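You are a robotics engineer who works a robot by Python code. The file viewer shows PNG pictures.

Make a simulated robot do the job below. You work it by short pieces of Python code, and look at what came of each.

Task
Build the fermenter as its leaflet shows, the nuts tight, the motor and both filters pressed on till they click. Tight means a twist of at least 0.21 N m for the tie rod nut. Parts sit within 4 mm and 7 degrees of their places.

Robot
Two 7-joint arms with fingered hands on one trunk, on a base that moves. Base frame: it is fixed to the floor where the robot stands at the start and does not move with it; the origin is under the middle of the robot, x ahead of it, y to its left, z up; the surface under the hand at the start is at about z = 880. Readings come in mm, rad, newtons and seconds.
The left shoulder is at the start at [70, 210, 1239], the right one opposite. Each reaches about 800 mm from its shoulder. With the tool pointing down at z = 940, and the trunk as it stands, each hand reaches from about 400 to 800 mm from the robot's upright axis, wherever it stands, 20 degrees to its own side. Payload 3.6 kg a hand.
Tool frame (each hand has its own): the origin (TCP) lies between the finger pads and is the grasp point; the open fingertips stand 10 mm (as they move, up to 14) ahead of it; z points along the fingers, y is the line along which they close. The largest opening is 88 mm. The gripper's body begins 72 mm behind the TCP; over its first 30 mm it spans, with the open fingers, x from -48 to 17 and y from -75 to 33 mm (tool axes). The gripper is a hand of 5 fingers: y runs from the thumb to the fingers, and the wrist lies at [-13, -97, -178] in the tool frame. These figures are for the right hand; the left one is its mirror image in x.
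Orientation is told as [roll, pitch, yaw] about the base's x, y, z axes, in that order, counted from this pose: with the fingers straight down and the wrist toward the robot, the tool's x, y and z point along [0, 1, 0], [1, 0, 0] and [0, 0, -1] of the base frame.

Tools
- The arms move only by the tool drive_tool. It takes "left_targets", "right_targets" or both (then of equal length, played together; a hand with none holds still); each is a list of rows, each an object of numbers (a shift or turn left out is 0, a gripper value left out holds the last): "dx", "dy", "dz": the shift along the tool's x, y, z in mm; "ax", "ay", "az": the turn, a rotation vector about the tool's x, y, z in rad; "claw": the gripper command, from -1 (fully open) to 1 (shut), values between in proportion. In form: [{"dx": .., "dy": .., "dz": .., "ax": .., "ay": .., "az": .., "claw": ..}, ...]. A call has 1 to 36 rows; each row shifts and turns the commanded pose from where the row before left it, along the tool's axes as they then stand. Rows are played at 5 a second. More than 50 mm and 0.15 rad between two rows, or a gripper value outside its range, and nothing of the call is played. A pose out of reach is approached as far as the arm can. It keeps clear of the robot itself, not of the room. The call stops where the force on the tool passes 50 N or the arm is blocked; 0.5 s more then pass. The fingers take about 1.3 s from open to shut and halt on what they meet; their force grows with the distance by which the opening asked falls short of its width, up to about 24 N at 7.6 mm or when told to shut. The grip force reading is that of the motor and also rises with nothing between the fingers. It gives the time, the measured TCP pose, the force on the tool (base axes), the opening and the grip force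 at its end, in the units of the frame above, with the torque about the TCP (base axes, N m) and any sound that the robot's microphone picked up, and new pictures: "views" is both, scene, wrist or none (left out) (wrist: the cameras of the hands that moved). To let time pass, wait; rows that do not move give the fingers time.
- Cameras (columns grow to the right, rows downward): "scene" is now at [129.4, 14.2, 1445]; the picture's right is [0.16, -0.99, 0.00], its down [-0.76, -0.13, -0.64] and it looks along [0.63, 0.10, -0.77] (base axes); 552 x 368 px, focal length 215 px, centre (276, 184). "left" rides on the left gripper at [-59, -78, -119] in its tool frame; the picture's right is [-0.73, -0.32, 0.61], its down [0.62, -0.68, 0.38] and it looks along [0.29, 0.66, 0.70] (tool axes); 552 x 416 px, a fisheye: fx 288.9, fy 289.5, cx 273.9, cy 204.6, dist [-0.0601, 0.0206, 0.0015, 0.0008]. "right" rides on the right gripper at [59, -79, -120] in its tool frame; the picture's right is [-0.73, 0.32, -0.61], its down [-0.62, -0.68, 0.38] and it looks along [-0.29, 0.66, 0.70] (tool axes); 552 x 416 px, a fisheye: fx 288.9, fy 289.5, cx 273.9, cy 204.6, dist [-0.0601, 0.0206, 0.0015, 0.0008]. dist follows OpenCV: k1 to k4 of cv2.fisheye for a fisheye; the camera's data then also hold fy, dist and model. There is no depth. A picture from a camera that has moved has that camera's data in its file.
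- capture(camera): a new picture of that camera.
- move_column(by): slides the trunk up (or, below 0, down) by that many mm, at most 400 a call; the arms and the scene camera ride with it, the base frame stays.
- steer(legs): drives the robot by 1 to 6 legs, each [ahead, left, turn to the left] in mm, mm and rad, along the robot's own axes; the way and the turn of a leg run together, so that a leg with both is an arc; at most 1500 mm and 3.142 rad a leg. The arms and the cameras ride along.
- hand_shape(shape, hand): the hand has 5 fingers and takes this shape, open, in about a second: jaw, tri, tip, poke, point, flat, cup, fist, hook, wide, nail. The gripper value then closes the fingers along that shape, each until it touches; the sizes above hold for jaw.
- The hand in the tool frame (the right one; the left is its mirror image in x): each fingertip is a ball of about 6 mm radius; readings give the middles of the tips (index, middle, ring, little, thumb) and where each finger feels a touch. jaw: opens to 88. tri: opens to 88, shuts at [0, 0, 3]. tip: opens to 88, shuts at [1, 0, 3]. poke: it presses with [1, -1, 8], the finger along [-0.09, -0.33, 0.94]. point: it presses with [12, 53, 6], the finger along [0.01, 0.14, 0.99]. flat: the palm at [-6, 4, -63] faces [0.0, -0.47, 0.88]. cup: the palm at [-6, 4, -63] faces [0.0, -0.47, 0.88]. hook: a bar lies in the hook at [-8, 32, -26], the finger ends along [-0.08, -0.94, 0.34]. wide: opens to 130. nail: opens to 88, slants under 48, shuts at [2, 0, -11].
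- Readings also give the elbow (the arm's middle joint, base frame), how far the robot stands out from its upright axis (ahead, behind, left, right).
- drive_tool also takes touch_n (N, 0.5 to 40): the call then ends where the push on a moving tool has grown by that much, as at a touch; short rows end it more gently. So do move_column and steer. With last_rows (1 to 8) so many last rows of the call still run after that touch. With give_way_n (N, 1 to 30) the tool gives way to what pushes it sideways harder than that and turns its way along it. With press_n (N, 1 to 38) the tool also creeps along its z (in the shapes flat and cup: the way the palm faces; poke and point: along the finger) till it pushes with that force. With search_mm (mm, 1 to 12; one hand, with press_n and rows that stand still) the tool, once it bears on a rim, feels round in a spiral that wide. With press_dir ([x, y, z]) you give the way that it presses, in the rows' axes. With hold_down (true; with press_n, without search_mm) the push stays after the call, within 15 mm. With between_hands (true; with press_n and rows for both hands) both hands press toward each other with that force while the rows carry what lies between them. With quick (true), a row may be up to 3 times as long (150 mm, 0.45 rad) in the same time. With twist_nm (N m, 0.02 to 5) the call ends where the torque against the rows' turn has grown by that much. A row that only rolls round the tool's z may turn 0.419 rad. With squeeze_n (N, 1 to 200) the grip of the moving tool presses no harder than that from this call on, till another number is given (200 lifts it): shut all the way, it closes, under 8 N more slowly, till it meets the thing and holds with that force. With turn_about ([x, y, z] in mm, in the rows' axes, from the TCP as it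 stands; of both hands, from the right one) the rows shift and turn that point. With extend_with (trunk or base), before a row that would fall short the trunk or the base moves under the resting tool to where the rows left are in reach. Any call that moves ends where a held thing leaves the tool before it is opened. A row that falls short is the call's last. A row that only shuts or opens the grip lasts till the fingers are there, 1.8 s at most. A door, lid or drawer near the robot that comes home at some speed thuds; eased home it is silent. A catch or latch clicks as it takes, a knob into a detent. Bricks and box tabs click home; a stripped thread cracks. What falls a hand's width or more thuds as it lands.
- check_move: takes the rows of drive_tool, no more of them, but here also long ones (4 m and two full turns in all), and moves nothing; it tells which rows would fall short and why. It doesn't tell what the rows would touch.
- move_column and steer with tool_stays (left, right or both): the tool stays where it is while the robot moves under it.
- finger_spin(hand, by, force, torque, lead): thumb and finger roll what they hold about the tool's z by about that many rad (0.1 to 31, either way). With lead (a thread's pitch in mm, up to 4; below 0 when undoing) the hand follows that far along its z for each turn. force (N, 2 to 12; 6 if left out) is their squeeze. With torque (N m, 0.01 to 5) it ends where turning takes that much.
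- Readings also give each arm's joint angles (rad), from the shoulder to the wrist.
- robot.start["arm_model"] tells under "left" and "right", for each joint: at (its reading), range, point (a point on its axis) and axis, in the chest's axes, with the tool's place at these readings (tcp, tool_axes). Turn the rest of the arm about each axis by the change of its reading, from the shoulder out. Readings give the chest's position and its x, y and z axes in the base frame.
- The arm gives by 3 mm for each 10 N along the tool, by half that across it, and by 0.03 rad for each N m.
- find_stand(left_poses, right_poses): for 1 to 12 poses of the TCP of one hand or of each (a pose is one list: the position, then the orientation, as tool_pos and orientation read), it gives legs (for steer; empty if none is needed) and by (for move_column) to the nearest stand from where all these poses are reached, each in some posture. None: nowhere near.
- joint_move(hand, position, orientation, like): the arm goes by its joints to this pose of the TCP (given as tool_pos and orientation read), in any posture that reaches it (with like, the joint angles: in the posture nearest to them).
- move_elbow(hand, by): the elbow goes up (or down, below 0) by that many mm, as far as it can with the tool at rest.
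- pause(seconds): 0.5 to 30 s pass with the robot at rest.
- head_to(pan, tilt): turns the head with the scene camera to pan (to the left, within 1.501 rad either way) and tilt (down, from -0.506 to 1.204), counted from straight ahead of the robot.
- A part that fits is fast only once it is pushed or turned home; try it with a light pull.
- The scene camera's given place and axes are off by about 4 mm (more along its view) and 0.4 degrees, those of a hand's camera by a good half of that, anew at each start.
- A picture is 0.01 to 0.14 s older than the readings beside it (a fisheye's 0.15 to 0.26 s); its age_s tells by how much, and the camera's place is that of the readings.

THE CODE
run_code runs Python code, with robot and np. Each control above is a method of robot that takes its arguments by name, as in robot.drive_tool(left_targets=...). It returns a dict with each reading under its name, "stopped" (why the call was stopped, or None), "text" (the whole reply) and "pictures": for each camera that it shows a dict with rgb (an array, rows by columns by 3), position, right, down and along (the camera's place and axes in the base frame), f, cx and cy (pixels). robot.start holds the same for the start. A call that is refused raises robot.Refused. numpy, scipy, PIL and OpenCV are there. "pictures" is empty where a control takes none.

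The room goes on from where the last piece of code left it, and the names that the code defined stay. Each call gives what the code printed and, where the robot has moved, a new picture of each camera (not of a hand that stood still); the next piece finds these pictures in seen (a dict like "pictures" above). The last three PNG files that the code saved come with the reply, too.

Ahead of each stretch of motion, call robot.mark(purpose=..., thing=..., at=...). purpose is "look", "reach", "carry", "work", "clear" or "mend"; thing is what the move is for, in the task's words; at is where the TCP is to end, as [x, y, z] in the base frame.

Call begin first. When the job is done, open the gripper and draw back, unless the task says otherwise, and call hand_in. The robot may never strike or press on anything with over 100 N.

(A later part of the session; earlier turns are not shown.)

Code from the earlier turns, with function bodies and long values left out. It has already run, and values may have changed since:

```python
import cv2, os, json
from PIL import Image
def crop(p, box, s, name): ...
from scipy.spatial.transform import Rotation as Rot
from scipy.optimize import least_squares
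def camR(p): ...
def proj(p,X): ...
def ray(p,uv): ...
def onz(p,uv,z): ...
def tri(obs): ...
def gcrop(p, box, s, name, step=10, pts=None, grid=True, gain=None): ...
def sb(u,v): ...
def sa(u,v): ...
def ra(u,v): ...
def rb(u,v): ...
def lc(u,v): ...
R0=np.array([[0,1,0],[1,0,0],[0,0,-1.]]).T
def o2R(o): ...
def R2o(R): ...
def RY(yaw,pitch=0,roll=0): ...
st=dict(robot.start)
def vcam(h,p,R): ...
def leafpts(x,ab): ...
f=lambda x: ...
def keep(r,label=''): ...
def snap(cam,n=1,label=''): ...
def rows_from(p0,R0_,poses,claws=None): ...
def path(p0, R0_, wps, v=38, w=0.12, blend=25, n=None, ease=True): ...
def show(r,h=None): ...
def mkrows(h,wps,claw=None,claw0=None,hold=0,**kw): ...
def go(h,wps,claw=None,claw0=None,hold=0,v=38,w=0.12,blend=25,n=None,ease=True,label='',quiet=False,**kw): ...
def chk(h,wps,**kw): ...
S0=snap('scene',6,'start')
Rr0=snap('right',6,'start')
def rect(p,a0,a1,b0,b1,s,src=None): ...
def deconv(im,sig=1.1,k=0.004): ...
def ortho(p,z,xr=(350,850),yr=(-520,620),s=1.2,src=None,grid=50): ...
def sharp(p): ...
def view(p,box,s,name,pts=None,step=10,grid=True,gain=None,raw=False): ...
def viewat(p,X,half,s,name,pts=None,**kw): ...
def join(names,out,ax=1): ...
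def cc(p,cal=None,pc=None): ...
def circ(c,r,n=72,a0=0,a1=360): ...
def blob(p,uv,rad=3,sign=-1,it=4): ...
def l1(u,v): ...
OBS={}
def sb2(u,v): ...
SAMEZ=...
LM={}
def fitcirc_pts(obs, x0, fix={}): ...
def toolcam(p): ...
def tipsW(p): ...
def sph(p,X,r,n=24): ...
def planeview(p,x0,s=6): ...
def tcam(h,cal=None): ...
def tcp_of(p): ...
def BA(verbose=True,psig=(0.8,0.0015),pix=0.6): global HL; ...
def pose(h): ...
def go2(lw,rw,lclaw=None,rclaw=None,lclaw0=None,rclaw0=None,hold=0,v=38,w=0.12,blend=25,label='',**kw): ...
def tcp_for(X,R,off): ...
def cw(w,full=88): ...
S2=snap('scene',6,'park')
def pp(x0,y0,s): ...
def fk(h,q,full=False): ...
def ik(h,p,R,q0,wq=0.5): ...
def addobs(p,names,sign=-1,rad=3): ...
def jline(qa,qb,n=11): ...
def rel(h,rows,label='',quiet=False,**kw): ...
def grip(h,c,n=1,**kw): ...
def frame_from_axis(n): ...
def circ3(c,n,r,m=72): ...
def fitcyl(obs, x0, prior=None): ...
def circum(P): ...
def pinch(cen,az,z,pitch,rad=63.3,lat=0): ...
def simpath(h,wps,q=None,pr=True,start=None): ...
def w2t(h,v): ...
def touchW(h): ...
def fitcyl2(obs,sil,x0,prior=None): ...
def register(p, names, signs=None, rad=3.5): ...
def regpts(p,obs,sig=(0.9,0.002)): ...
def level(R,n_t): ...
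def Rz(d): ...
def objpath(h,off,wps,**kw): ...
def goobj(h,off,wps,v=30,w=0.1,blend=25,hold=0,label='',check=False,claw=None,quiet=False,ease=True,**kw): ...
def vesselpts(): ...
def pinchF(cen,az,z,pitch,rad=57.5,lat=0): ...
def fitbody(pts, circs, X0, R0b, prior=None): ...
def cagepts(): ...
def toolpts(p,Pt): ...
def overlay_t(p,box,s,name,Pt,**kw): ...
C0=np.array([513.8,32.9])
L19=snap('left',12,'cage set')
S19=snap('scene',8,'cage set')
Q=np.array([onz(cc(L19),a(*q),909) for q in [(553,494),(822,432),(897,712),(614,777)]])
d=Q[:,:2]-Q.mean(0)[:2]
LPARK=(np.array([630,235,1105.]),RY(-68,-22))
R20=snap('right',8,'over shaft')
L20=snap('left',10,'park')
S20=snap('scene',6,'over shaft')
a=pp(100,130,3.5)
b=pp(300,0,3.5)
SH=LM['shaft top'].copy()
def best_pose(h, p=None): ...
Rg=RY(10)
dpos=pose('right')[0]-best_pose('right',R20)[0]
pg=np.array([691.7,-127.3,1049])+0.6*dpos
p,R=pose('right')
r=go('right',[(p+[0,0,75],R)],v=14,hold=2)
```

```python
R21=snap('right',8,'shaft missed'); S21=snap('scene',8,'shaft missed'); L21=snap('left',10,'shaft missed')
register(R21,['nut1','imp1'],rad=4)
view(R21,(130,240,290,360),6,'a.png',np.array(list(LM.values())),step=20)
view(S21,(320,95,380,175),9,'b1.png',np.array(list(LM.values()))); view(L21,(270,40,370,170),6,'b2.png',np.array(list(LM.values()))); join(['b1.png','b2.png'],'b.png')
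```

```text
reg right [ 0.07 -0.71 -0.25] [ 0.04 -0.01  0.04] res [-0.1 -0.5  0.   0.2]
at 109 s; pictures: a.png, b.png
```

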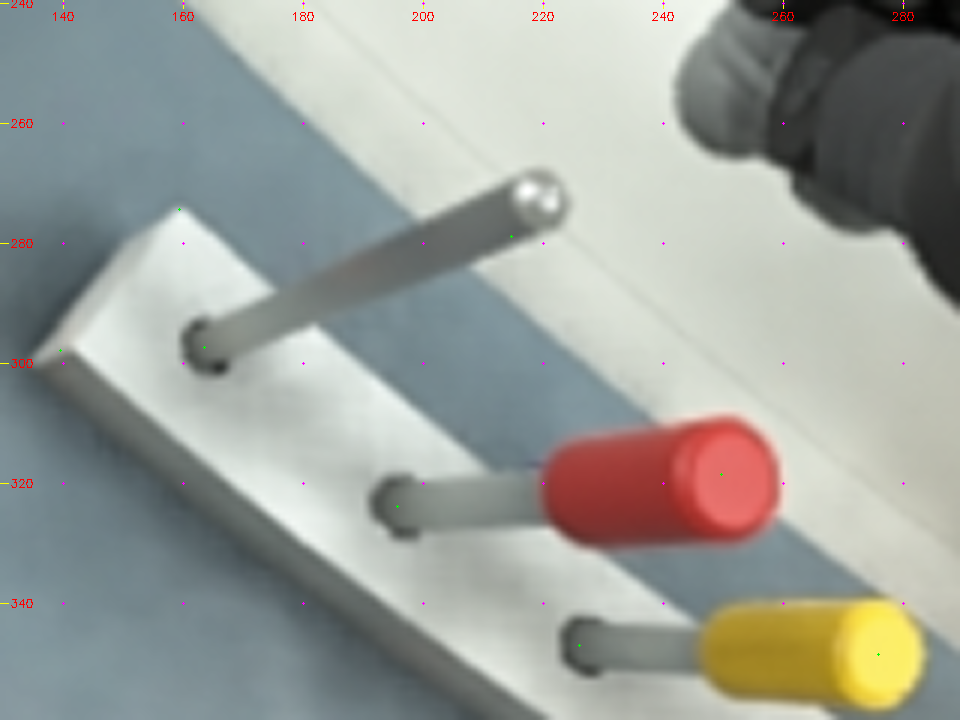

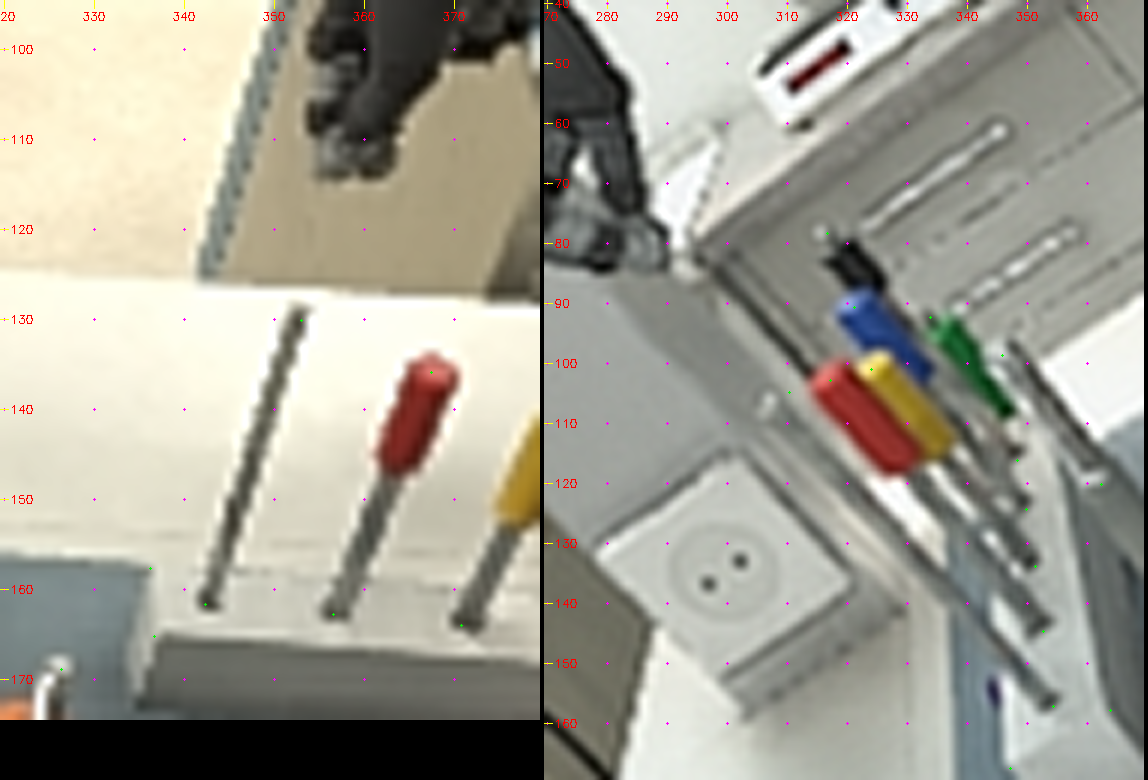

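```python
X,e=tri([(cc(R21),pp(130,240,6)(539,198)),(cc(S21),pp(320,95,9)(302,312))]); print(X,e,onz(cc(R21),pp(130,240,6)(539,198),1065.2))
top=onz(cc(R21),pp(130,240,6)(539,198),1065.2); hole=LM['shaft hole']
g=hole+(top-hole)*(1047-hole[2])/(top[2]-hole[2]); g[:2]=g[:2]*.5+hole[:2]*.5+0
print(g, best_pose('right',R21)[0],pose('right')[0])
robot.mark(purpose='mend',thing='shaft (it slipped between the fingers; take it with a light squeeze)',at=[695,-127,1049])
pg=np.array([g[0],g[1],1049])+0.5*(pose('right')[0]-best_pose('right',R21)[0])
r=go('right',[(pg+[0,0,35],Rg),(pg,Rg)],v=16,claw=cw(26),quiet=True)
r=rel('right',[dict(claw=1.0),dict(dx=0.),dict(dx=0.)],squeeze_n=7); print(r.get('right_touch'),r['right_fingertips'])
```

```text
[ 699.01 -128.2  1063.03] [[0.4, 0.4], [-0.2, -0.0]] [ 697.88 -127.21 1065.2 ]
[ 694.74 -127.18 1047.  ] [ 690.43 -127.79 1124.8 ] [ 690.7 -128.4 1123.3]
right pos [695.9, -125.9, 1047.8] ori [ 0.   0.2 10.5] F [-0.1, -0.9, 1.1] T [0.01, -0.01, 0.01] w 0.9 gf 7.5
t 112.4 stopped: None ["right joints allow a turn about the tool's z of: [1.222, -0.873]"]
[None, [-4.9, 4.4, 2.7], None, None, [0.6, -2.4, 2.4]] [[7.4, 1.7, 3.7], [-7.4, 7.8, 2.7], [-20.9, -6.5, -51.4], [-30.5, -6.1, -56.3], [-0.2, -6.2, 1.2]]
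at 112 s; pictures: scene, right
```

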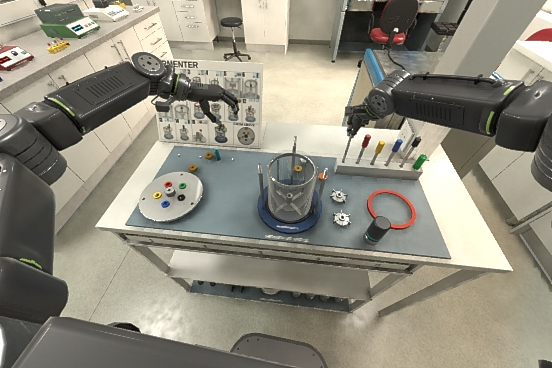

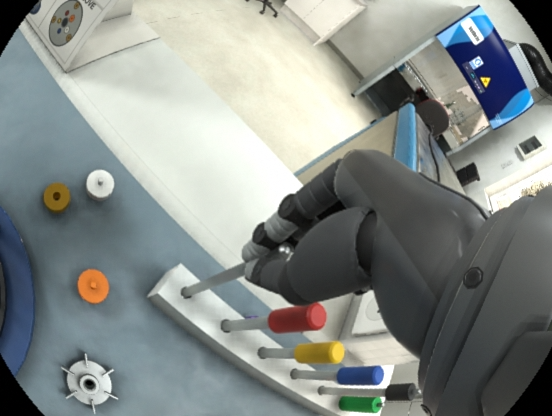

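```python
robot.mark(purpose='carry',thing='shaft',at=[513,33,1072])
p,R=pose('right')
r=go('right',[(p+[0,0,85],R)],v=14,hold=2); print(r['right_mean force'],r.get('right_touch'),r['right_fingertips'])
R22=snap('right',8,'shaft out'); L22=snap('left',10,'shaft out'); S22=snap('scene',8,'shaft out')
view(R22,(140,220,310,340),6,'a.png',step=20)
view(S22,(320,95,380,175),9,'b1.png'); view(L22,(270,40,370,170),6,'b2.png'); join(['b1.png','b2.png'],'b.png')
```

```text
right pos [696.4, -125.3, 1133.0] ori [ 0.1  0.2 10.5] F [0.2, -0.2, -0.4] T [-0.02, 0.0, 0.0] w 0.0 gf 7.5
t 114.6 stopped: None ["right joints allow a turn about the tool's z of: [1.222, -0.873]"]
[-0.11, -0.2, -0.43] [None, [-3.7, 5.0, 2.6], None, None, [0.5, -1.6, 1.9]] [[5.5, -0.5, 2.0], [-6.4, 6.8, 2.7], [-20.4, -3.6, -55.1], [-31.4, -3.8, -58.7], [0.7, -5.7, 2.1]]
at 115 s; pictures: scene, right, a.png, b.png
```

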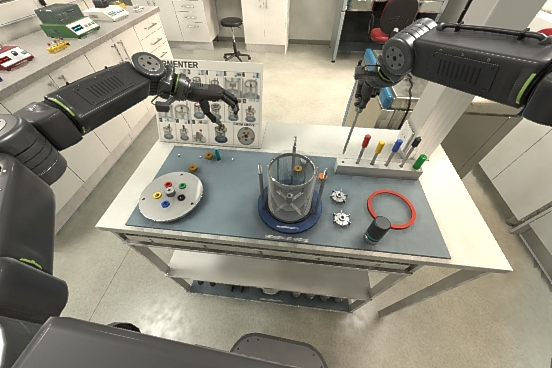

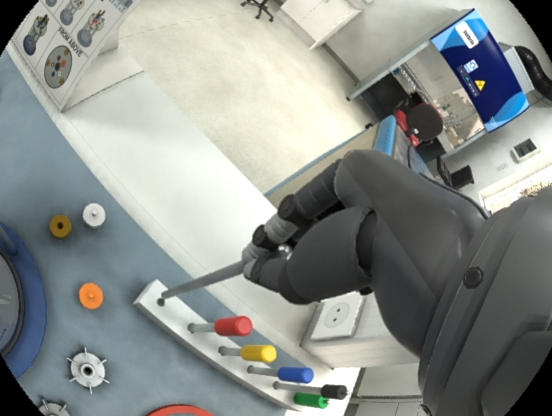

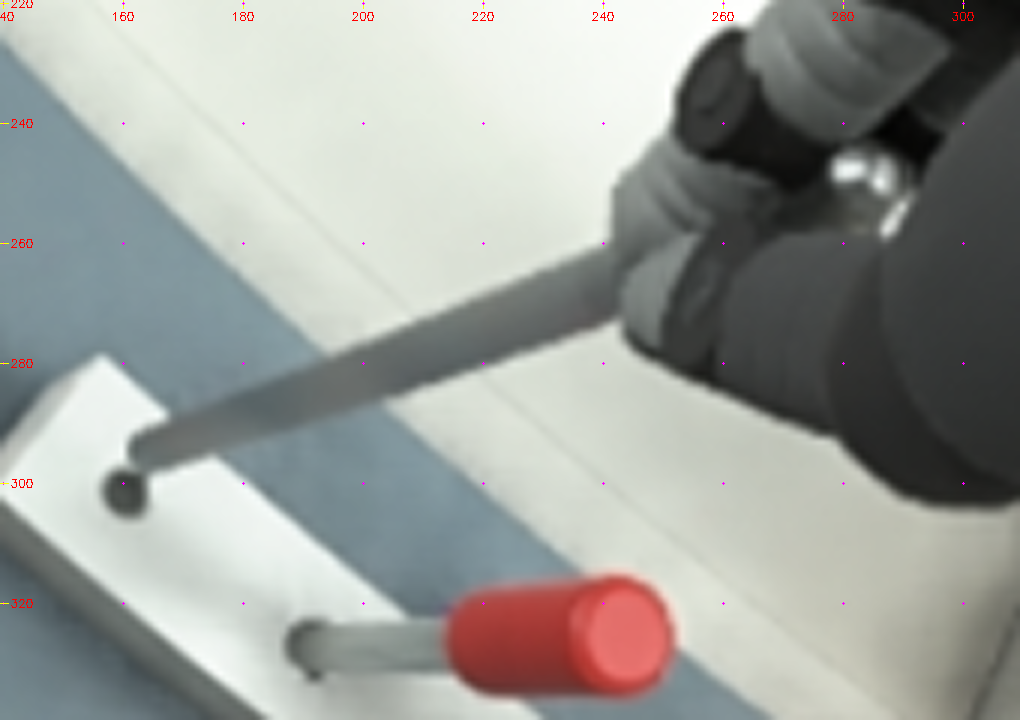

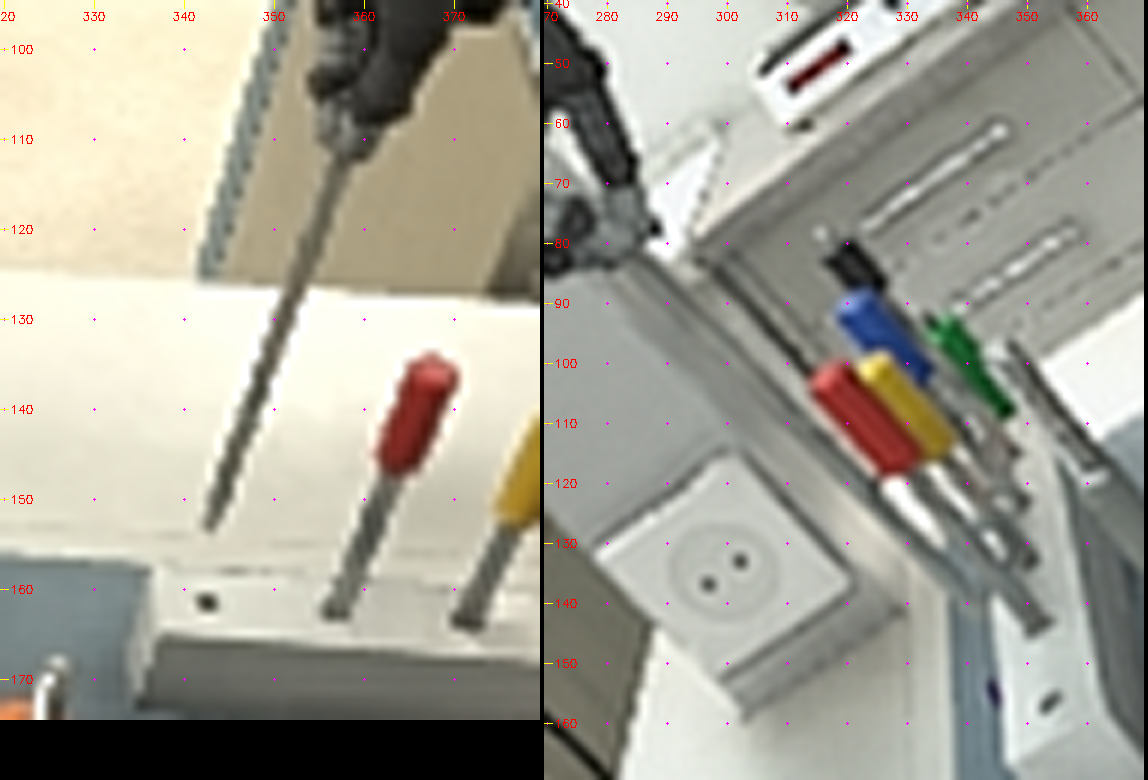

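```python
register(R22,['nut1','imp1','shaft hole'],rad=4); register(S22,['imp1','imp2','dot3','hole right','nut2','nut3','shaft hole'],rad=2.5); register(L22,['nut1','dot3','shaft hole','white'],rad=3)
a=pp(140,220,6); c=pp(320,95,9); b=lambda u,v: pp(270,40,6)(u-544,v)
def fitline(lines,pts,X0,n0=(0,0)):
    # lines: (pic, uvs on the axis); pts: (pic, uv, height along axis)
    def f(x):
        n=np.r_[x[3:5],1.]; n/=np.linalg.norm(n); out=[]
        for p,uvs in lines:
            c=cc(p); w=x[:3]-c['position']; m=np.cross(w,n); m/=np.linalg.norm(m)
            out.append(np.array([ray(c,uv)@m*c['f'] for uv in uvs]))
        for p,uv,h in pts: out.append(proj(cc(p),x[:3]+n*h)[0]-np.array(uv))
        out.append(x[3:5]/.3)
        return np.concatenate(out)
    r=least_squares(f,np.r_[X0,n0],x_scale=[1,1,1,.01,.01],loss='soft_l1',f_scale=.7); n=np.r_[r.x[3:5],1.]; return r.x[:3],n/np.linalg.norm(n),r.fun
Xs,ns,e=fitline([(R22,[a(580,290),a(350,382),a(200,433)]),(S22,[c(336,180),c(275,350)]),(L22,[b(680,305),b(850,480)])],[(R22,a(137,453),0),(S22,c(210,527),0),(L22,b(975,608),0)],[695,-125,970]); print(Xs,ns,e.round(1))
pt,Rt_=best_pose('right',R22); p,R=pose('right'); print(pt-p, Rt_.T@(Xs+ns*(pt[2]-2-Xs[2])-pt))
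pm=(p+pt)/2; SB_t=R.T@(Xs-pm); SN_t=R.T@ns; print(SB_t,SN_t)
R1=level(R,SN_t); HUB=LM['hub']
wps=[((Xs[0],Xs[1],1000),R1),((680,-115,1112),R1),((560,-5,1112),R1),((HUB[0],HUB[1],1085),R1),((HUB[0],HUB[1],960),R1)]
goobj('right',SB_t,wps+[((HUB[0],HUB[1],905),R1)],check=True)
simpath('right',[(np.array(a_)-b_@SB_t,b_) for a_,b_ in wps+[((HUB[0],HUB[1],905),R1)]])
```

```text
reg right [-0.38 -0.22 -0.59] [ 0.01 -0.07  0.03] res [-0.1 -0.5  0.2  0.3 -0.3  0.1]
reg scene [-0.06 -0.01  0.04] [ 0.   -0.01  0.  ] res [ 0.1 -0.6 -0.1  0.3  0.2 -0.   0.1 -0.1 -0.1 -0.  -0.1  0.1 -0.1  0.2]
reg left [ 0.09  0.5  -0.23] [-0.04  0.03  0.04] res [-0.   0.5 -0.   0.1  0.3  0.  -0.1 -0.4]
[ 687.3  -118.66  978.24] [ 0.08 -0.05  1.  ] [-0.2  0.6  0.2 -0.2 -0.1  0.2 -1.   0.4  0.   0.2 -0.4  1.2  0.   0.3 -0.2]
[-1.72 -0.96  0.74] [-1.64  5.3   2.75]
[  8.35  -6.33 155.16] [-0.07  0.07 -1.  ]
20 every row is in reach
right fingertips at the last pose, as now bent (base frame): [[507.0, 40.0, 1057.0], [517.0, 29.0, 1057.0], [504.0, 16.0, 1115.0], [505.0, 6.0, 1120.0], [504.0, 34.0, 1057.0]]
[ 682. -117. 1155.] [ 2.01  0.42 -2.06  1.28  1.52 -0.87  0.75] 0.0 0.0 elbow [ 341. -311. 1357.] cam [ 585.  -68. 1265.]
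[ 675. -114. 1267.] [ 2.14  0.37 -1.95  1.12  1.69 -1.07  0.56] 0.0 0.0 elbow [ 328. -296. 1395.] cam [ 578.  -64. 1377.]
[ 555.   -4. 1267.] [ 2.33  0.3  -1.94  1.58  1.63 -1.15  1.08] 0.0 0.0 elbow [ 299. -276. 1443.] cam [ 458.   46. 1377.]
[ 508.   35. 1240.] [ 2.35  0.24 -1.93  1.73  1.59 -1.15  1.3 ] 0.0 0.0 elbow [ 296. -256. 1453.] cam [ 411.   84. 1350.]
[ 508.   35. 1115.] [ 2.18  0.19 -2.08  1.88  1.27 -1.04  1.61] 0.0 0.0 elbow [ 331. -243. 1409.] cam [ 411.   84. 1225.]
[ 508.   35. 1060.] [ 2.08  0.15 -2.15  1.88  1.11 -1.02  1.74] 0.0 0.0 elbow [ 348. -232. 1380.] cam [ 411.   84. 1170.]
at 115 s; pictures: scene
```

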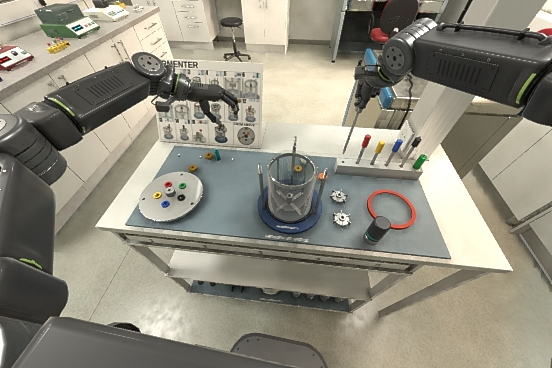

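```python
wps=[((Xs[0],Xs[1],1010),R1),((670,-106,1088),R1),((HUB[0]+8,HUB[1]-7,1088),R1),((HUB[0],HUB[1],1050),R1),((HUB[0],HUB[1],955),R1)]
r=goobj('right',SB_t,wps,v=26,w=.06,blend=14,hold=2); print(r['right_mean force'],r.get('right_touch'),r['right_fingertips'])
R23=snap('right',8,'shaft above'); L23=snap('left',10,'shaft above'); S23=snap('scene',8,'shaft above')
def shaftpts():
    p,R=pose('right'); return np.array([p+R@(SB_t+SN_t*t) for t in range(0,180,20)]+[HUB])
view(R23,(110,220,310,350),5,'a.png',shaftpts(),step=20)
view(S23,(265,130,325,215),9,'b1.png',shaftpts()); view(L23,(390,40,500,190),6,'b2.png',shaftpts()); join(['b1.png','b2.png'],'b.png')
```

```text
right pos [507.9, 34.9, 1110.3] ori [-4.  -4.1 10.4] F [-0.3, 0.4, 0.2] T [0.02, -0.03, -0.01] w 0.0 gf 7.4
t 119.3 stopped: None ["right joints allow a turn about the tool's z of: [1.047, -2.094]"]
[0.25, 0.7, 0.1] None [[6.2, -0.7, 3.5], [-7.6, 4.1, 2.3], [-20.4, -3.6, -55.1], [-31.4, -3.8, -58.7], [-0.4, -0.7, 1.1]]
at 119 s; pictures: scene, right, a.png, b.png
```

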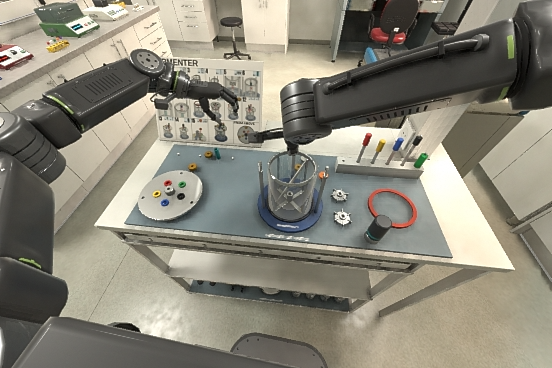

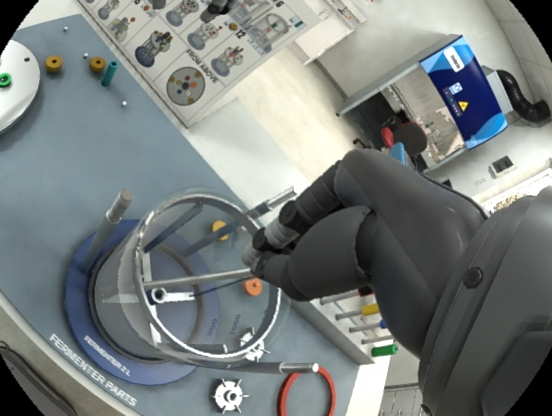

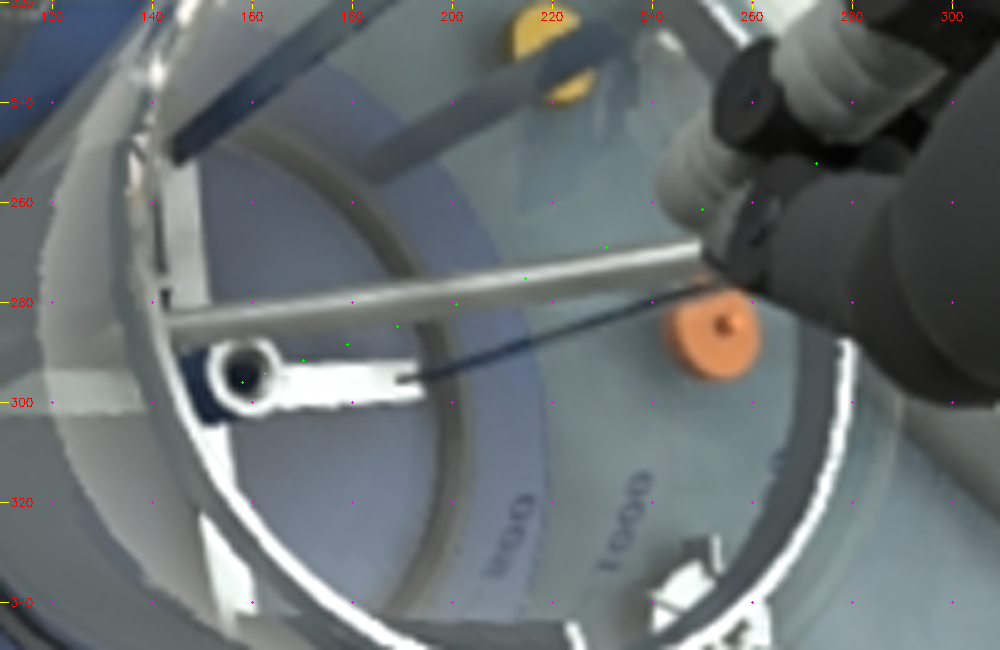

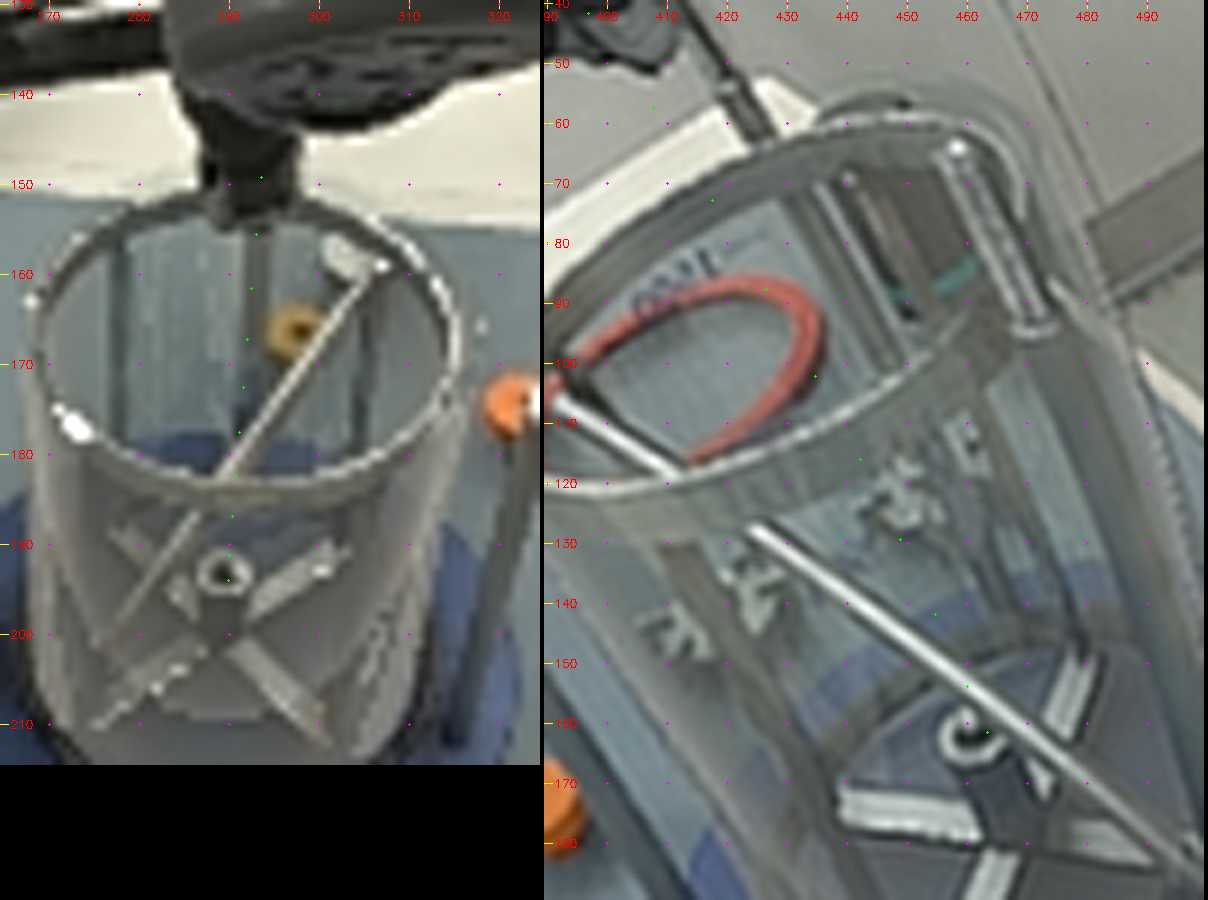

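```python
print(r['text'][-300:])
register(R23,['teal','nut3','dot3','hub','hole far','imp2'],rad=4); register(S23,['imp1','imp2','dot3','hole right','nut2','nut3'],rad=2.5); register(L23,['nut1','dot3','hub','white'],rad=3.5)
a=pp(110,220,5); c=pp(265,130,9); b=lambda u,v: pp(390,40,6)(u-544,v)
def fitline2(lines,pts,A0,B0,length=None):
    def f(x):
        A,B=x[:3],x[3:]; out=[]
        for p,uvs in lines:
            c=cc(p); m=np.cross(A-c['position'],B-A); m/=np.linalg.norm(m); out.append(np.array([ray(c,uv)@m*c['f'] for uv in uvs]))
        for p,uv,e in pts: out.append(proj(cc(p),B if e else A)[0]-np.array(uv))
        if length: out.append([(np.linalg.norm(B-A)-length)/1.5])
        return np.concatenate(out)
    r=least_squares(f,np.r_[A0,B0],loss='soft_l1',f_scale=.7); return r.x[:3],r.x[3:],r.fun
A,B,e=fitline2([(R23,[a(180,329),a(400,301),a(680,265)]),(S23,[c(130,606),c(180,535),c(260,420),c(350,295)]),(L23,[b(560,402),b(670,470),b(770,540),b(950,668),b(1130,820)])],[(S23,c(378,262),1)],[472,70,910],[555,-5,1040],173)
print(A,B,e.round(1)); d=B-A; print(np.degrees(np.arctan2(d[1],d[0])),np.degrees(np.arccos(d[2]/np.linalg.norm(d))),np.linalg.norm(A[:2]-C0),np.linalg.norm(B[:2]-C0))
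lp=np.array([A+(B-A)*t for t in np.linspace(0,1,12)])
view(L23,(365,10,525,230),4,'a1.png',lp); view(R23,(110,190,310,370),4,'a2.png',lp,step=20); join(['a1.png','a2.png'],'a.png')
view(L22,(230,0,320,100),8,'b1.png',np.array([p_ for p_ in tipsW(R22)]),gain=.6); view(S20,(335,60,405,135),9,'b2.png',tipsW(R20),gain=.6); join(['b1.png','b2.png'],'b.png')
```

```text
tool's z of: [1.047, -2.094]
trunk travel left (down, up): [-775.0, 165.0]
robot x, y, heading: [0.5, -2.8, 0.004]
stands out: [682.0, 267.0, 490.0, 312.0]
chest position: [4.1, 1.3, 1239.7]
chest axes: [[1.0, 0.0, -0.0032], [0.0, 1.0, -0.0012], [0.0032, 0.0012, 1.0]]
head pan, tilt: [0.164, 0.871]
reg right [ 0.07  0.32 -0.26] [ 0.02 -0.04  0.03] res [ 0.1  0.2 -0.2 -0.1 -0.1 -0.3  0.4  0.6  0.  -0.1 -0.4 -0.2]
reg scene [-0.02  0.12 -0.06] [-0.02 -0.01  0.01] res [ 0.  -0.  -0.   0.2  0.1 -0.1  0.  -0.1 -0.1  0.1 -0.  -0. ]
reg left [-0.33  0.14 -1.89] [-0.02  0.02  0.03] res [ 0.   0.9 -0.2  0.2  1.1 -0.8 -0.3 -0.2]
[479.28  78.52 913.63] [ 562.67   -2.6  1041.67] [ 0.6  0.1  1.1 -0.6 -0.8 -1.1 -1.1 -0.3  0.  -0.3  0.3 -0.4  0.7  0.4 -0. ]
-44.20563734497768 42.25718371479008 57.205799761148526 60.40380549374145
at 119 s; pictures: a.png, b.png
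```

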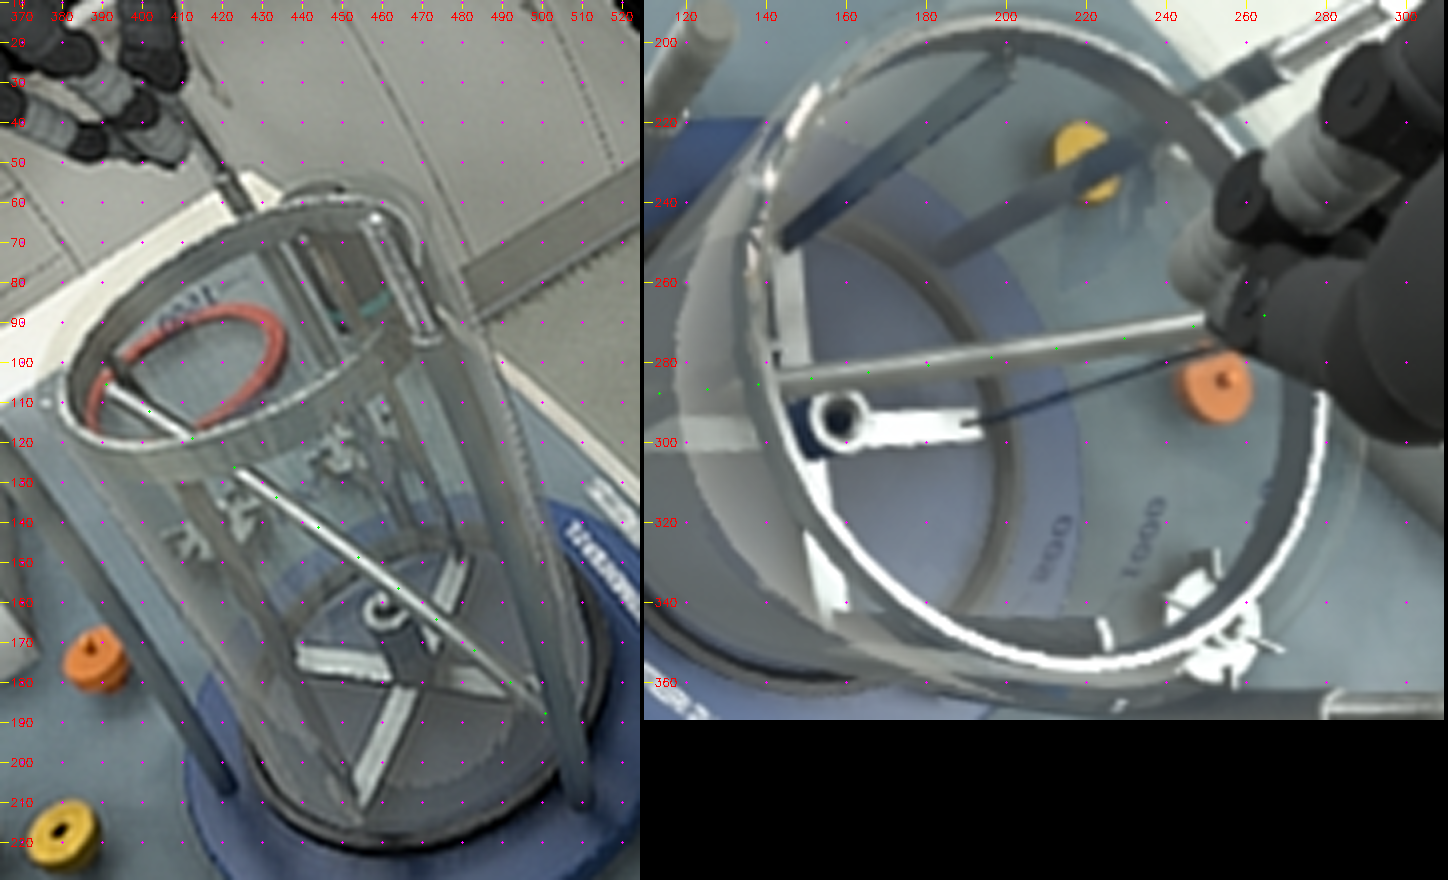

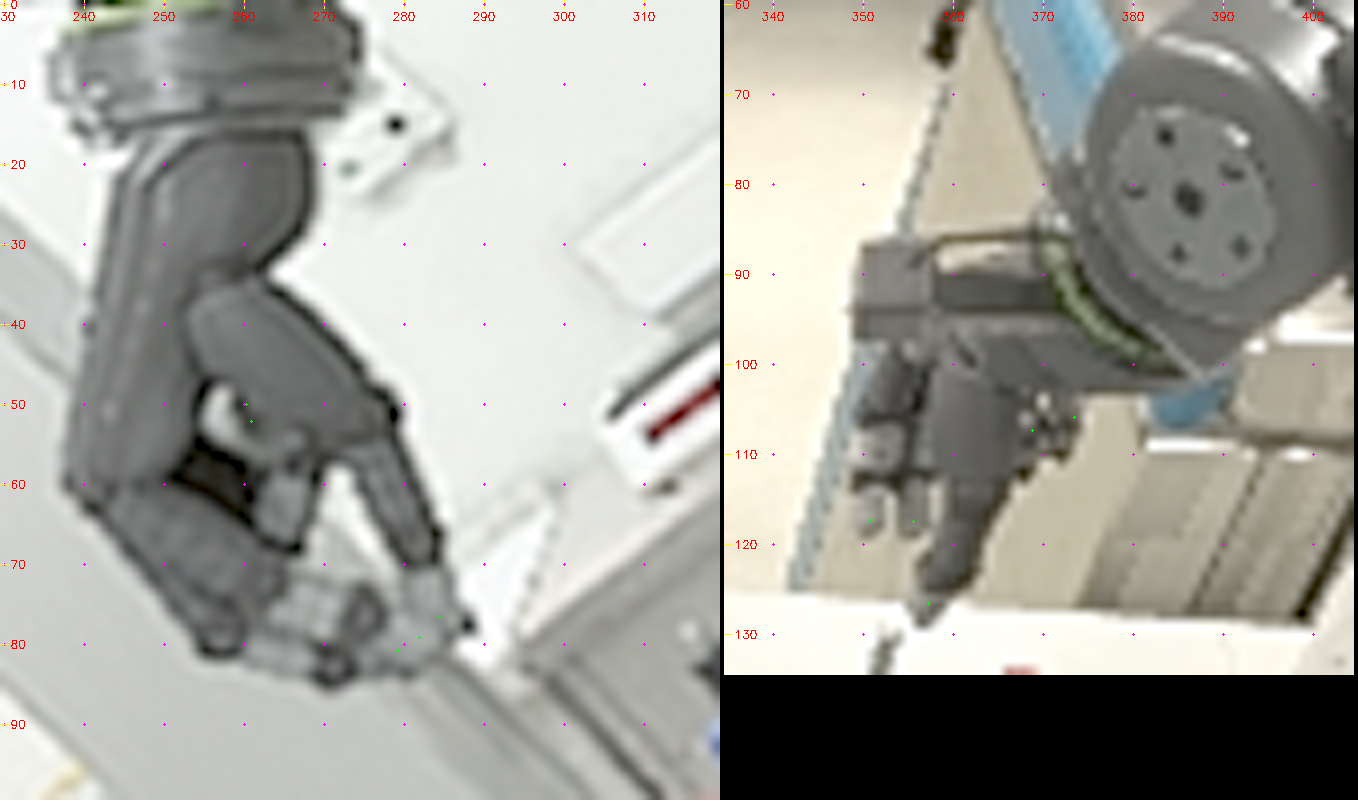

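```python
def planeview2(p,tp,tR,axis,val,r1,r2,s=4):
    # rectify onto a plane of the other hand's tool frame
    A,B=np.meshgrid(np.arange(*r1,1/s),np.arange(*r2,1/s))
    Pt=np.c_[np.full(A.size,val),A.ravel(),B.ravel()] if axis==0 else np.c_[A.ravel(),np.full(A.size,val),B.ravel()]
    u=proj(cc(p),tp+Pt@tR.T).astype(np.float32).reshape(*A.shape,2)
    im=np.clip(255*(np.clip(cv2.remap(sharp(p),u[...,0],u[...,1],cv2.INTER_CUBIC),0,255)/255)**.6,0,255).astype(np.uint8)
    for y in range(r1[0],r1[1],20):
        cv2.putText(im,str(y),(int((y-r1[0])*s)-8,12),0,.4,(255,0,0),1)
    for y in range(r1[0],r1[1],10):
        for z in range(r2[0],r2[1],10): cv2.circle(im,(int((y-r1[0])*s),int((z-r2[0])*s)),1,(255,0,255),-1)
    for z in range(r2[0],r2[1],20): cv2.putText(im,str(z),(2,int((z-r2[0])*s)+4),0,.4,(255,0,0),1)
    return im
Image.fromarray(np.hstack([planeview2(L22,R22['tp'],R22['tR'],0,0,(-120,60),(-160,20)),planeview2(L20,R20['tp'],R20['tR'],0,0,(-120,60),(-160,20))])).save('a.png')
Image.fromarray(np.hstack([planeview2(S23,R23['tp'],R23['tR'],1,-85,(-80,100),(-240,-60)),planeview2(S0,Rr0['tp'],Rr0['tR'],1,-85,(-80,100),(-240,-60))])).save('b.png')
```

```text
at 119 s; pictures: a.png, b.png
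```

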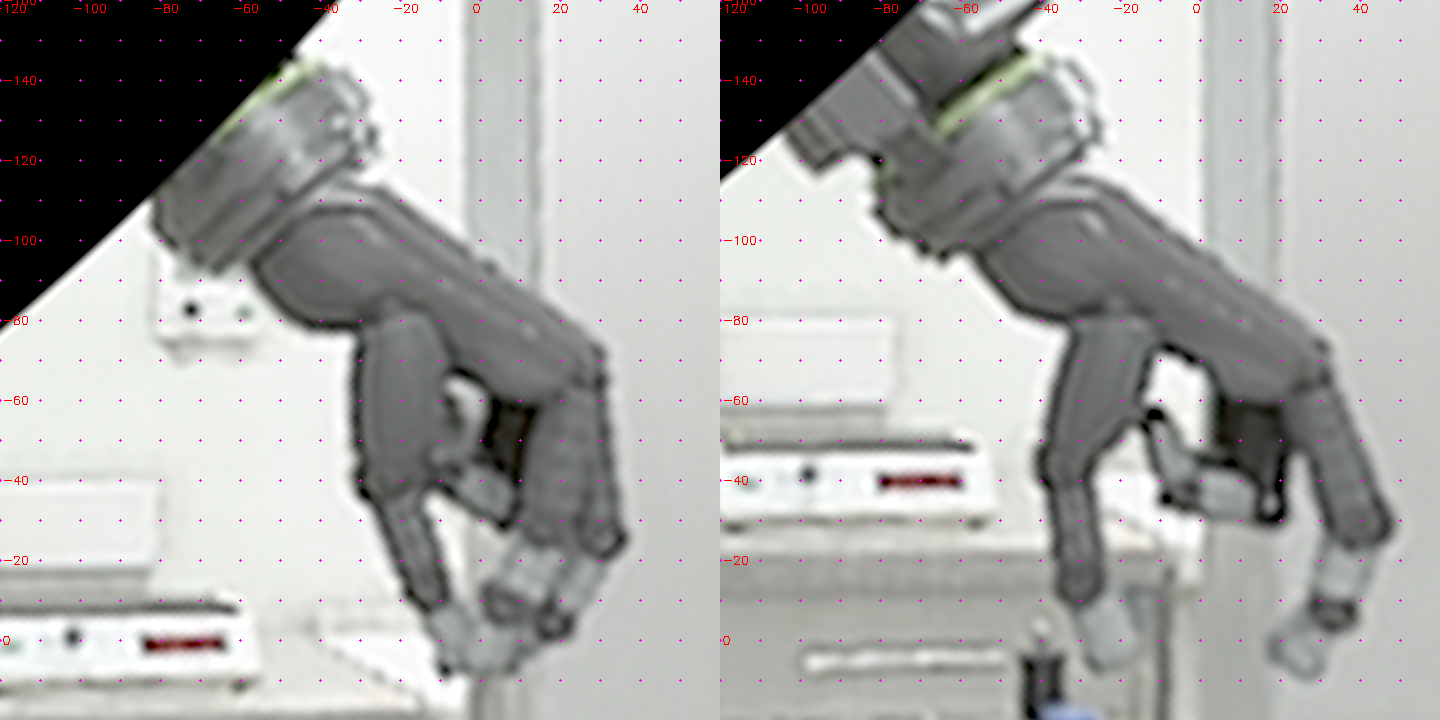

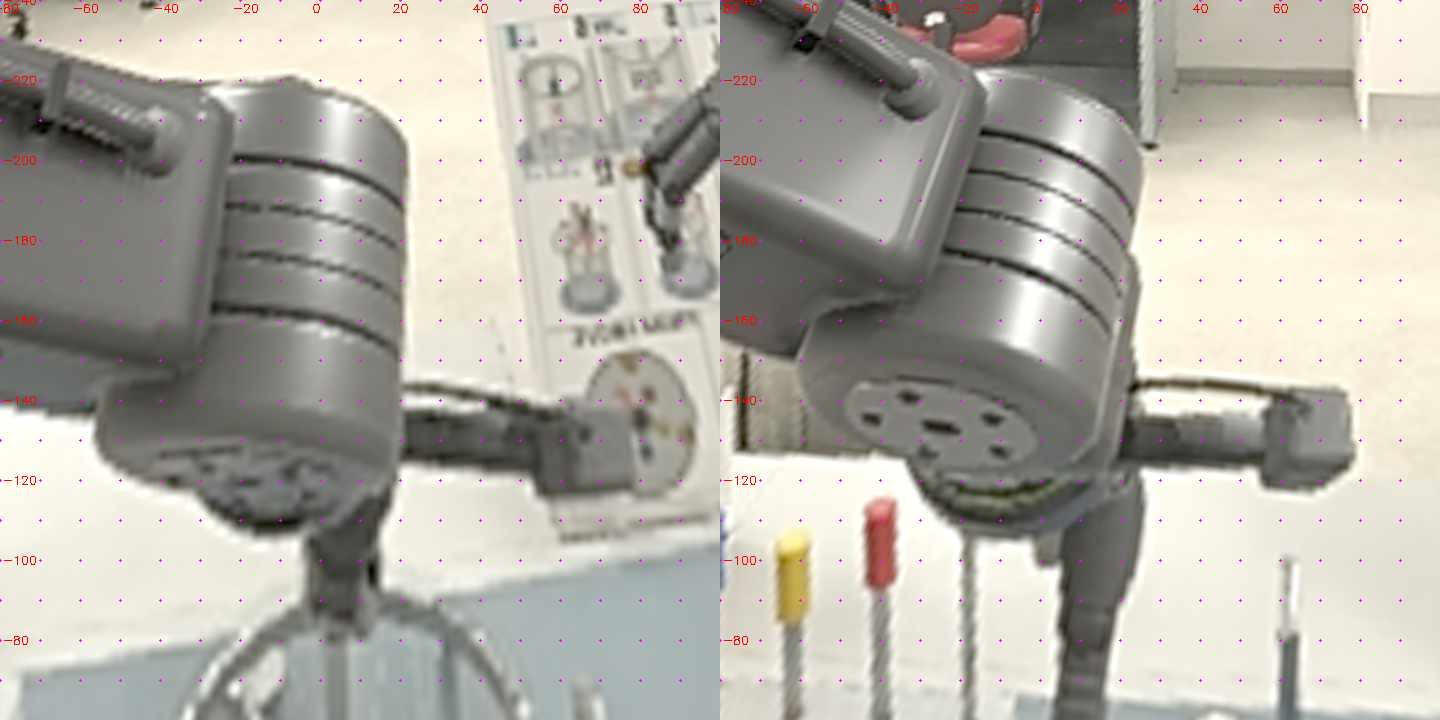

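```python
def handmodel(h,w,shape='tri'):
    t=w/34.; L=lambda a,b: np.array(a,float)+(np.array(b,float)-np.array(a,float))*t
    caps=[]
    def finger(x0,x1,dz=0,dy=0):
        M=np.array([x0,25,-63+dz]); P=np.r_[(x0+x1)/2,L((28+dy,-25+dz),(40+dy,-29+dz))]; D=np.r_[(x0+3*x1)/4,L((17,-5+dz),(33,-6+dz))]; Tp=np.r_[x1,L((6,3+dz),(23,2+dz))]
        caps.extend([(M,P,8.5),(P,D,7),(D,Tp,5.5)])
    finger(10,7 if shape=='tri' else 3)
    if shape in('tri','jaw'): finger(-7,-7 if shape=='tri' else -9,0,2)
    else: caps+=[(np.array([-7,25,-63.]),np.array([-7,16,-30.]),8.5),(np.array([-7,16,-30.]),np.array([-7,-5,-34.]),7)]
    if shape=='jaw': finger(-23,-23,-3); finger(-38,-36,-13)
    else:
        caps+=[(np.array([-23,22,-66.]),np.array([-23,14,-33.]),8.5),(np.array([-23,14,-33.]),np.array([-22,-5,-37.]),7),(np.array([-38,18,-70.]),np.array([-36,10,-42.]),8),(np.array([-36,10,-42.]),np.array([-31,-7,-47.]),7)]
    TB=np.array([6,-20,-72.]); TM=np.r_[5,L((-22,-42),(-32,-43))]; TI=np.r_[2,L((-14,-12),(-30,-12))]; TT=np.r_[0,L((-6,2),(-23,2))]
    caps+=[(TB,TM,13),(TM,TI,8),(TI,TT,6)]
    for x in (8,-14,-36): caps+=[(np.array([x,20,-70.]),np.array([x*.7-4,-35,-100.]),13)]
    caps+=[(np.array([-5,-38,-93.]),np.array([-25,-38,-93.]),16),(np.array([-13,-56,-120.]),np.array([-13,-62,-128.]),34),(np.array([-13,-97,-178.]),np.array([-13,-98,-179.]),52),(np.array([15,-80,-128.]),np.array([62,-84,-129.]),9),(np.array([66,-85,-130.]),np.array([66,-85,-129.]),18)]
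    S=[]
    for a,b,r in caps:
        n=max(2,int(np.linalg.norm(b-a)/4)+1)
        for s in np.linspace(0,1,n): S.append(np.r_[a+(b-a)*s,r])
    S=np.array(S)
    if h=='left': S[:,0]*=-1
    return S
def d_tube(P,c,r0,r1,z0,z1):
    rr=np.hypot(P[:,0]-c[0],P[:,1]-c[1]); dr=np.maximum(np.maximum(r0-rr,rr-r1),0); dz=np.maximum(np.maximum(z0-P[:,2],P[:,2]-z1),0); return np.hypot(dr,dz)
def d_box(P,c,yaw,half):
    q=np.abs((P-np.array(c))@Rz(yaw))-np.array(half); return np.linalg.norm(np.maximum(q,0),axis=1)
def world_obs():
    O={'ring':lambda P:d_tube(P,C0,57,59,1049,1059.5),'glass':lambda P:d_tube(P,C0,61.3,64.5,900,1063)}
    for k in('rod far top','rod left top','rod right top'): O[k]=(lambda c:lambda P:d_tube(P,c,0,5,900,1094))(LM[k])
    for a_ in (49,139,229,319): O['baffle%d'%a_]=(lambda a_:lambda P:d_box(P,[C0[0]+53*np.cos(np.radians(a_)),C0[1]+53*np.sin(np.radians(a_)),980],a_,[4.5,1,69]))(a_)
    return O
def clear(h,p,R,w,O,shape='tri',top=3):
    S=handmodel(h,w,shape); P=p+S[:,:3]@R.T; out=[]
    for k,f in O.items():
        d=f(P)-S[:,3]; i=d.argmin(); out.append((round(float(d[i]),1),k,S[i,:3].round().astype(int).tolist()))
    return sorted(out)[:top]
O=world_obs()
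u=(B-A)/np.linalg.norm(B-A); azs=np.degrees(np.arctan2(u[1],u[0]))
def pickpose(s,phi,psi):
    R=Rz(azs+90)@Rot.from_euler('x',-phi,degrees=True).as_matrix()@R0   # lean toward the vessel's middle
    R=Rot.from_rotvec(u*np.radians(psi)).as_matrix()@R
    return B-u*s-R@np.array([0,0,2.5]),R
for s in (20,25,30):
    for phi in (30,40,48):
        for psi in (-12,0,12):
            p_,R_=pickpose(s,phi,psi); print(s,phi,psi,p_.round(),round(np.degrees(np.arccos(-R_[:,2]@u))),clear('right',p_,R_,22,O,top=2))
```

```text
20 30 -12 [ 553.    8. 1029.] 72 [(-8.5, 'glass', [-7, 34, -39]), (-7.0, 'ring', [9, 33, -35])]
20 30 0 [ 552.    8. 1029.] 72 [(-8.2, 'ring', [-7, 36, -32]), (-6.8, 'glass', [-7, 38, -28])]
20 30 12 [ 552.    7. 1029.] 72 [(-3.8, 'ring', [-7, 31, -13]), (-1.6, 'glass', [-7, 27, -6])]
20 40 -12 [ 552.    8. 1029.] 82 [(-8.5, 'glass', [-7, 36, -32]), (-8.5, 'ring', [-7, 34, -39])]
20 40 0 [ 552.    8. 1029.] 82 [(-8.1, 'ring', [-7, 38, -28]), (-4.5, 'glass', [-7, 27, -6])]
20 40 12 [ 552.    8. 1029.] 82 [(-1.4, 'ring', [-7, 31, -13]), (0.0, 'glass', [-7, 27, -6])]
20 48 -12 [ 552.    8. 1029.] 90 [(-8.5, 'glass', [-7, 38, -28]), (-8.5, 'ring', [-7, 35, -35])]
20 48 0 [ 552.    8. 1029.] 90 [(-6.0, 'ring', [-7, 38, -28]), (-3.3, 'glass', [-7, 27, -6])]
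20 48 12 [ 551.    8. 1029.] 90 [(0.5, 'ring', [-7, 31, -13]), (1.3, 'glass', [-7, 17, 2])]
25 30 -12 [ 550.   10. 1025.] 72 [(-8.5, 'glass', [-7, 35, -35]), (-7.7, 'ring', [-7, 34, -39])]
25 30 0 [ 550.   10. 1025.] 72 [(-8.5, 'ring', [-7, 38, -28]), (-4.7, 'glass', [-7, 38, -28])]
25 30 12 [ 549.   10. 1025.] 72 [(-0.7, 'ring', [-7, 38, -28]), (1.0, 'glass', [-7, 27, -6])]
25 40 -12 [ 550.   11. 1025.] 82 [(-8.5, 'glass', [-7, 38, -28]), (-8.5, 'ring', [-7, 35, -35])]
25 40 0 [ 549.   10. 1025.] 82 [(-6.2, 'ring', [-7, 38, -28]), (-1.9, 'glass', [-7, 38, -28])]
25 40 12 [ 549.   10. 1025.] 82 [(2.0, 'ring', [-7, 33, -17]), (2.6, 'glass', [-7, 27, -6])]
25 48 -12 [ 550.   11. 1025.] 90 [(-7.9, 'glass', [-7, 38, -28]), (-7.8, 'ring', [-7, 35, -35])]
25 48 0 [ 549.   10. 1025.] 90 [(-4.3, 'ring', [-7, 38, -28]), (-0.7, 'glass', [-7, 27, -6])]
25 48 12 [ 549.   10. 1025.] 90 [(3.9, 'glass', [-7, 27, -6]), (4.1, 'ring', [-7, 33, -17])]
30 30 -12 [ 548.   13. 1022.] 72 [(-8.5, 'glass', [-7, 38, -28]), (-8.5, 'ring', [-7, 34, -39])]
30 30 0 [ 547.   12. 1022.] 72 [(-7.1, 'ring', [-7, 38, -28]), (-2.8, 'glass', [-7, 38, -28])]
30 30 12 [ 547.   12. 1022.] 72 [(1.2, 'ring', [-7, 38, -28]), (3.6, 'glass', [-7, 27, -6])]
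30 40 -12 [ 547.   13. 1021.] 82 [(-7.8, 'glass', [-7, 38, -28]), (-7.1, 'ring', [-7, 35, -35])]
30 40 0 [ 547.   13. 1021.] 82 [(-4.0, 'ring', [-7, 38, -28]), (-0.2, 'glass', [-7, 38, -28])]
30 40 12 [ 547.   12. 1021.] 82 [(4.0, 'ring', [-7, 38, -28]), (5.1, 'glass', [-7, 27, -6])]
30 48 -12 [ 547.   13. 1021.] 90 [(-7.7, 'baffle49', [10, 29, -51]), (-6.2, 'glass', [-7, 38, -28])]
30 48 0 [ 547.   13. 1021.] 90 [(-1.4, 'ring', [-7, 38, -28]), (0.2, 'baffle49', [9, 32, -39])]
30 48 12 [ 547.   12. 1021.] 90 [(3.4, 'glass', [-5, -38, -93]), (5.3, 'baffle49', [8, 36, -28])]
at 119 s; pictures: none, as the robot has not moved
```

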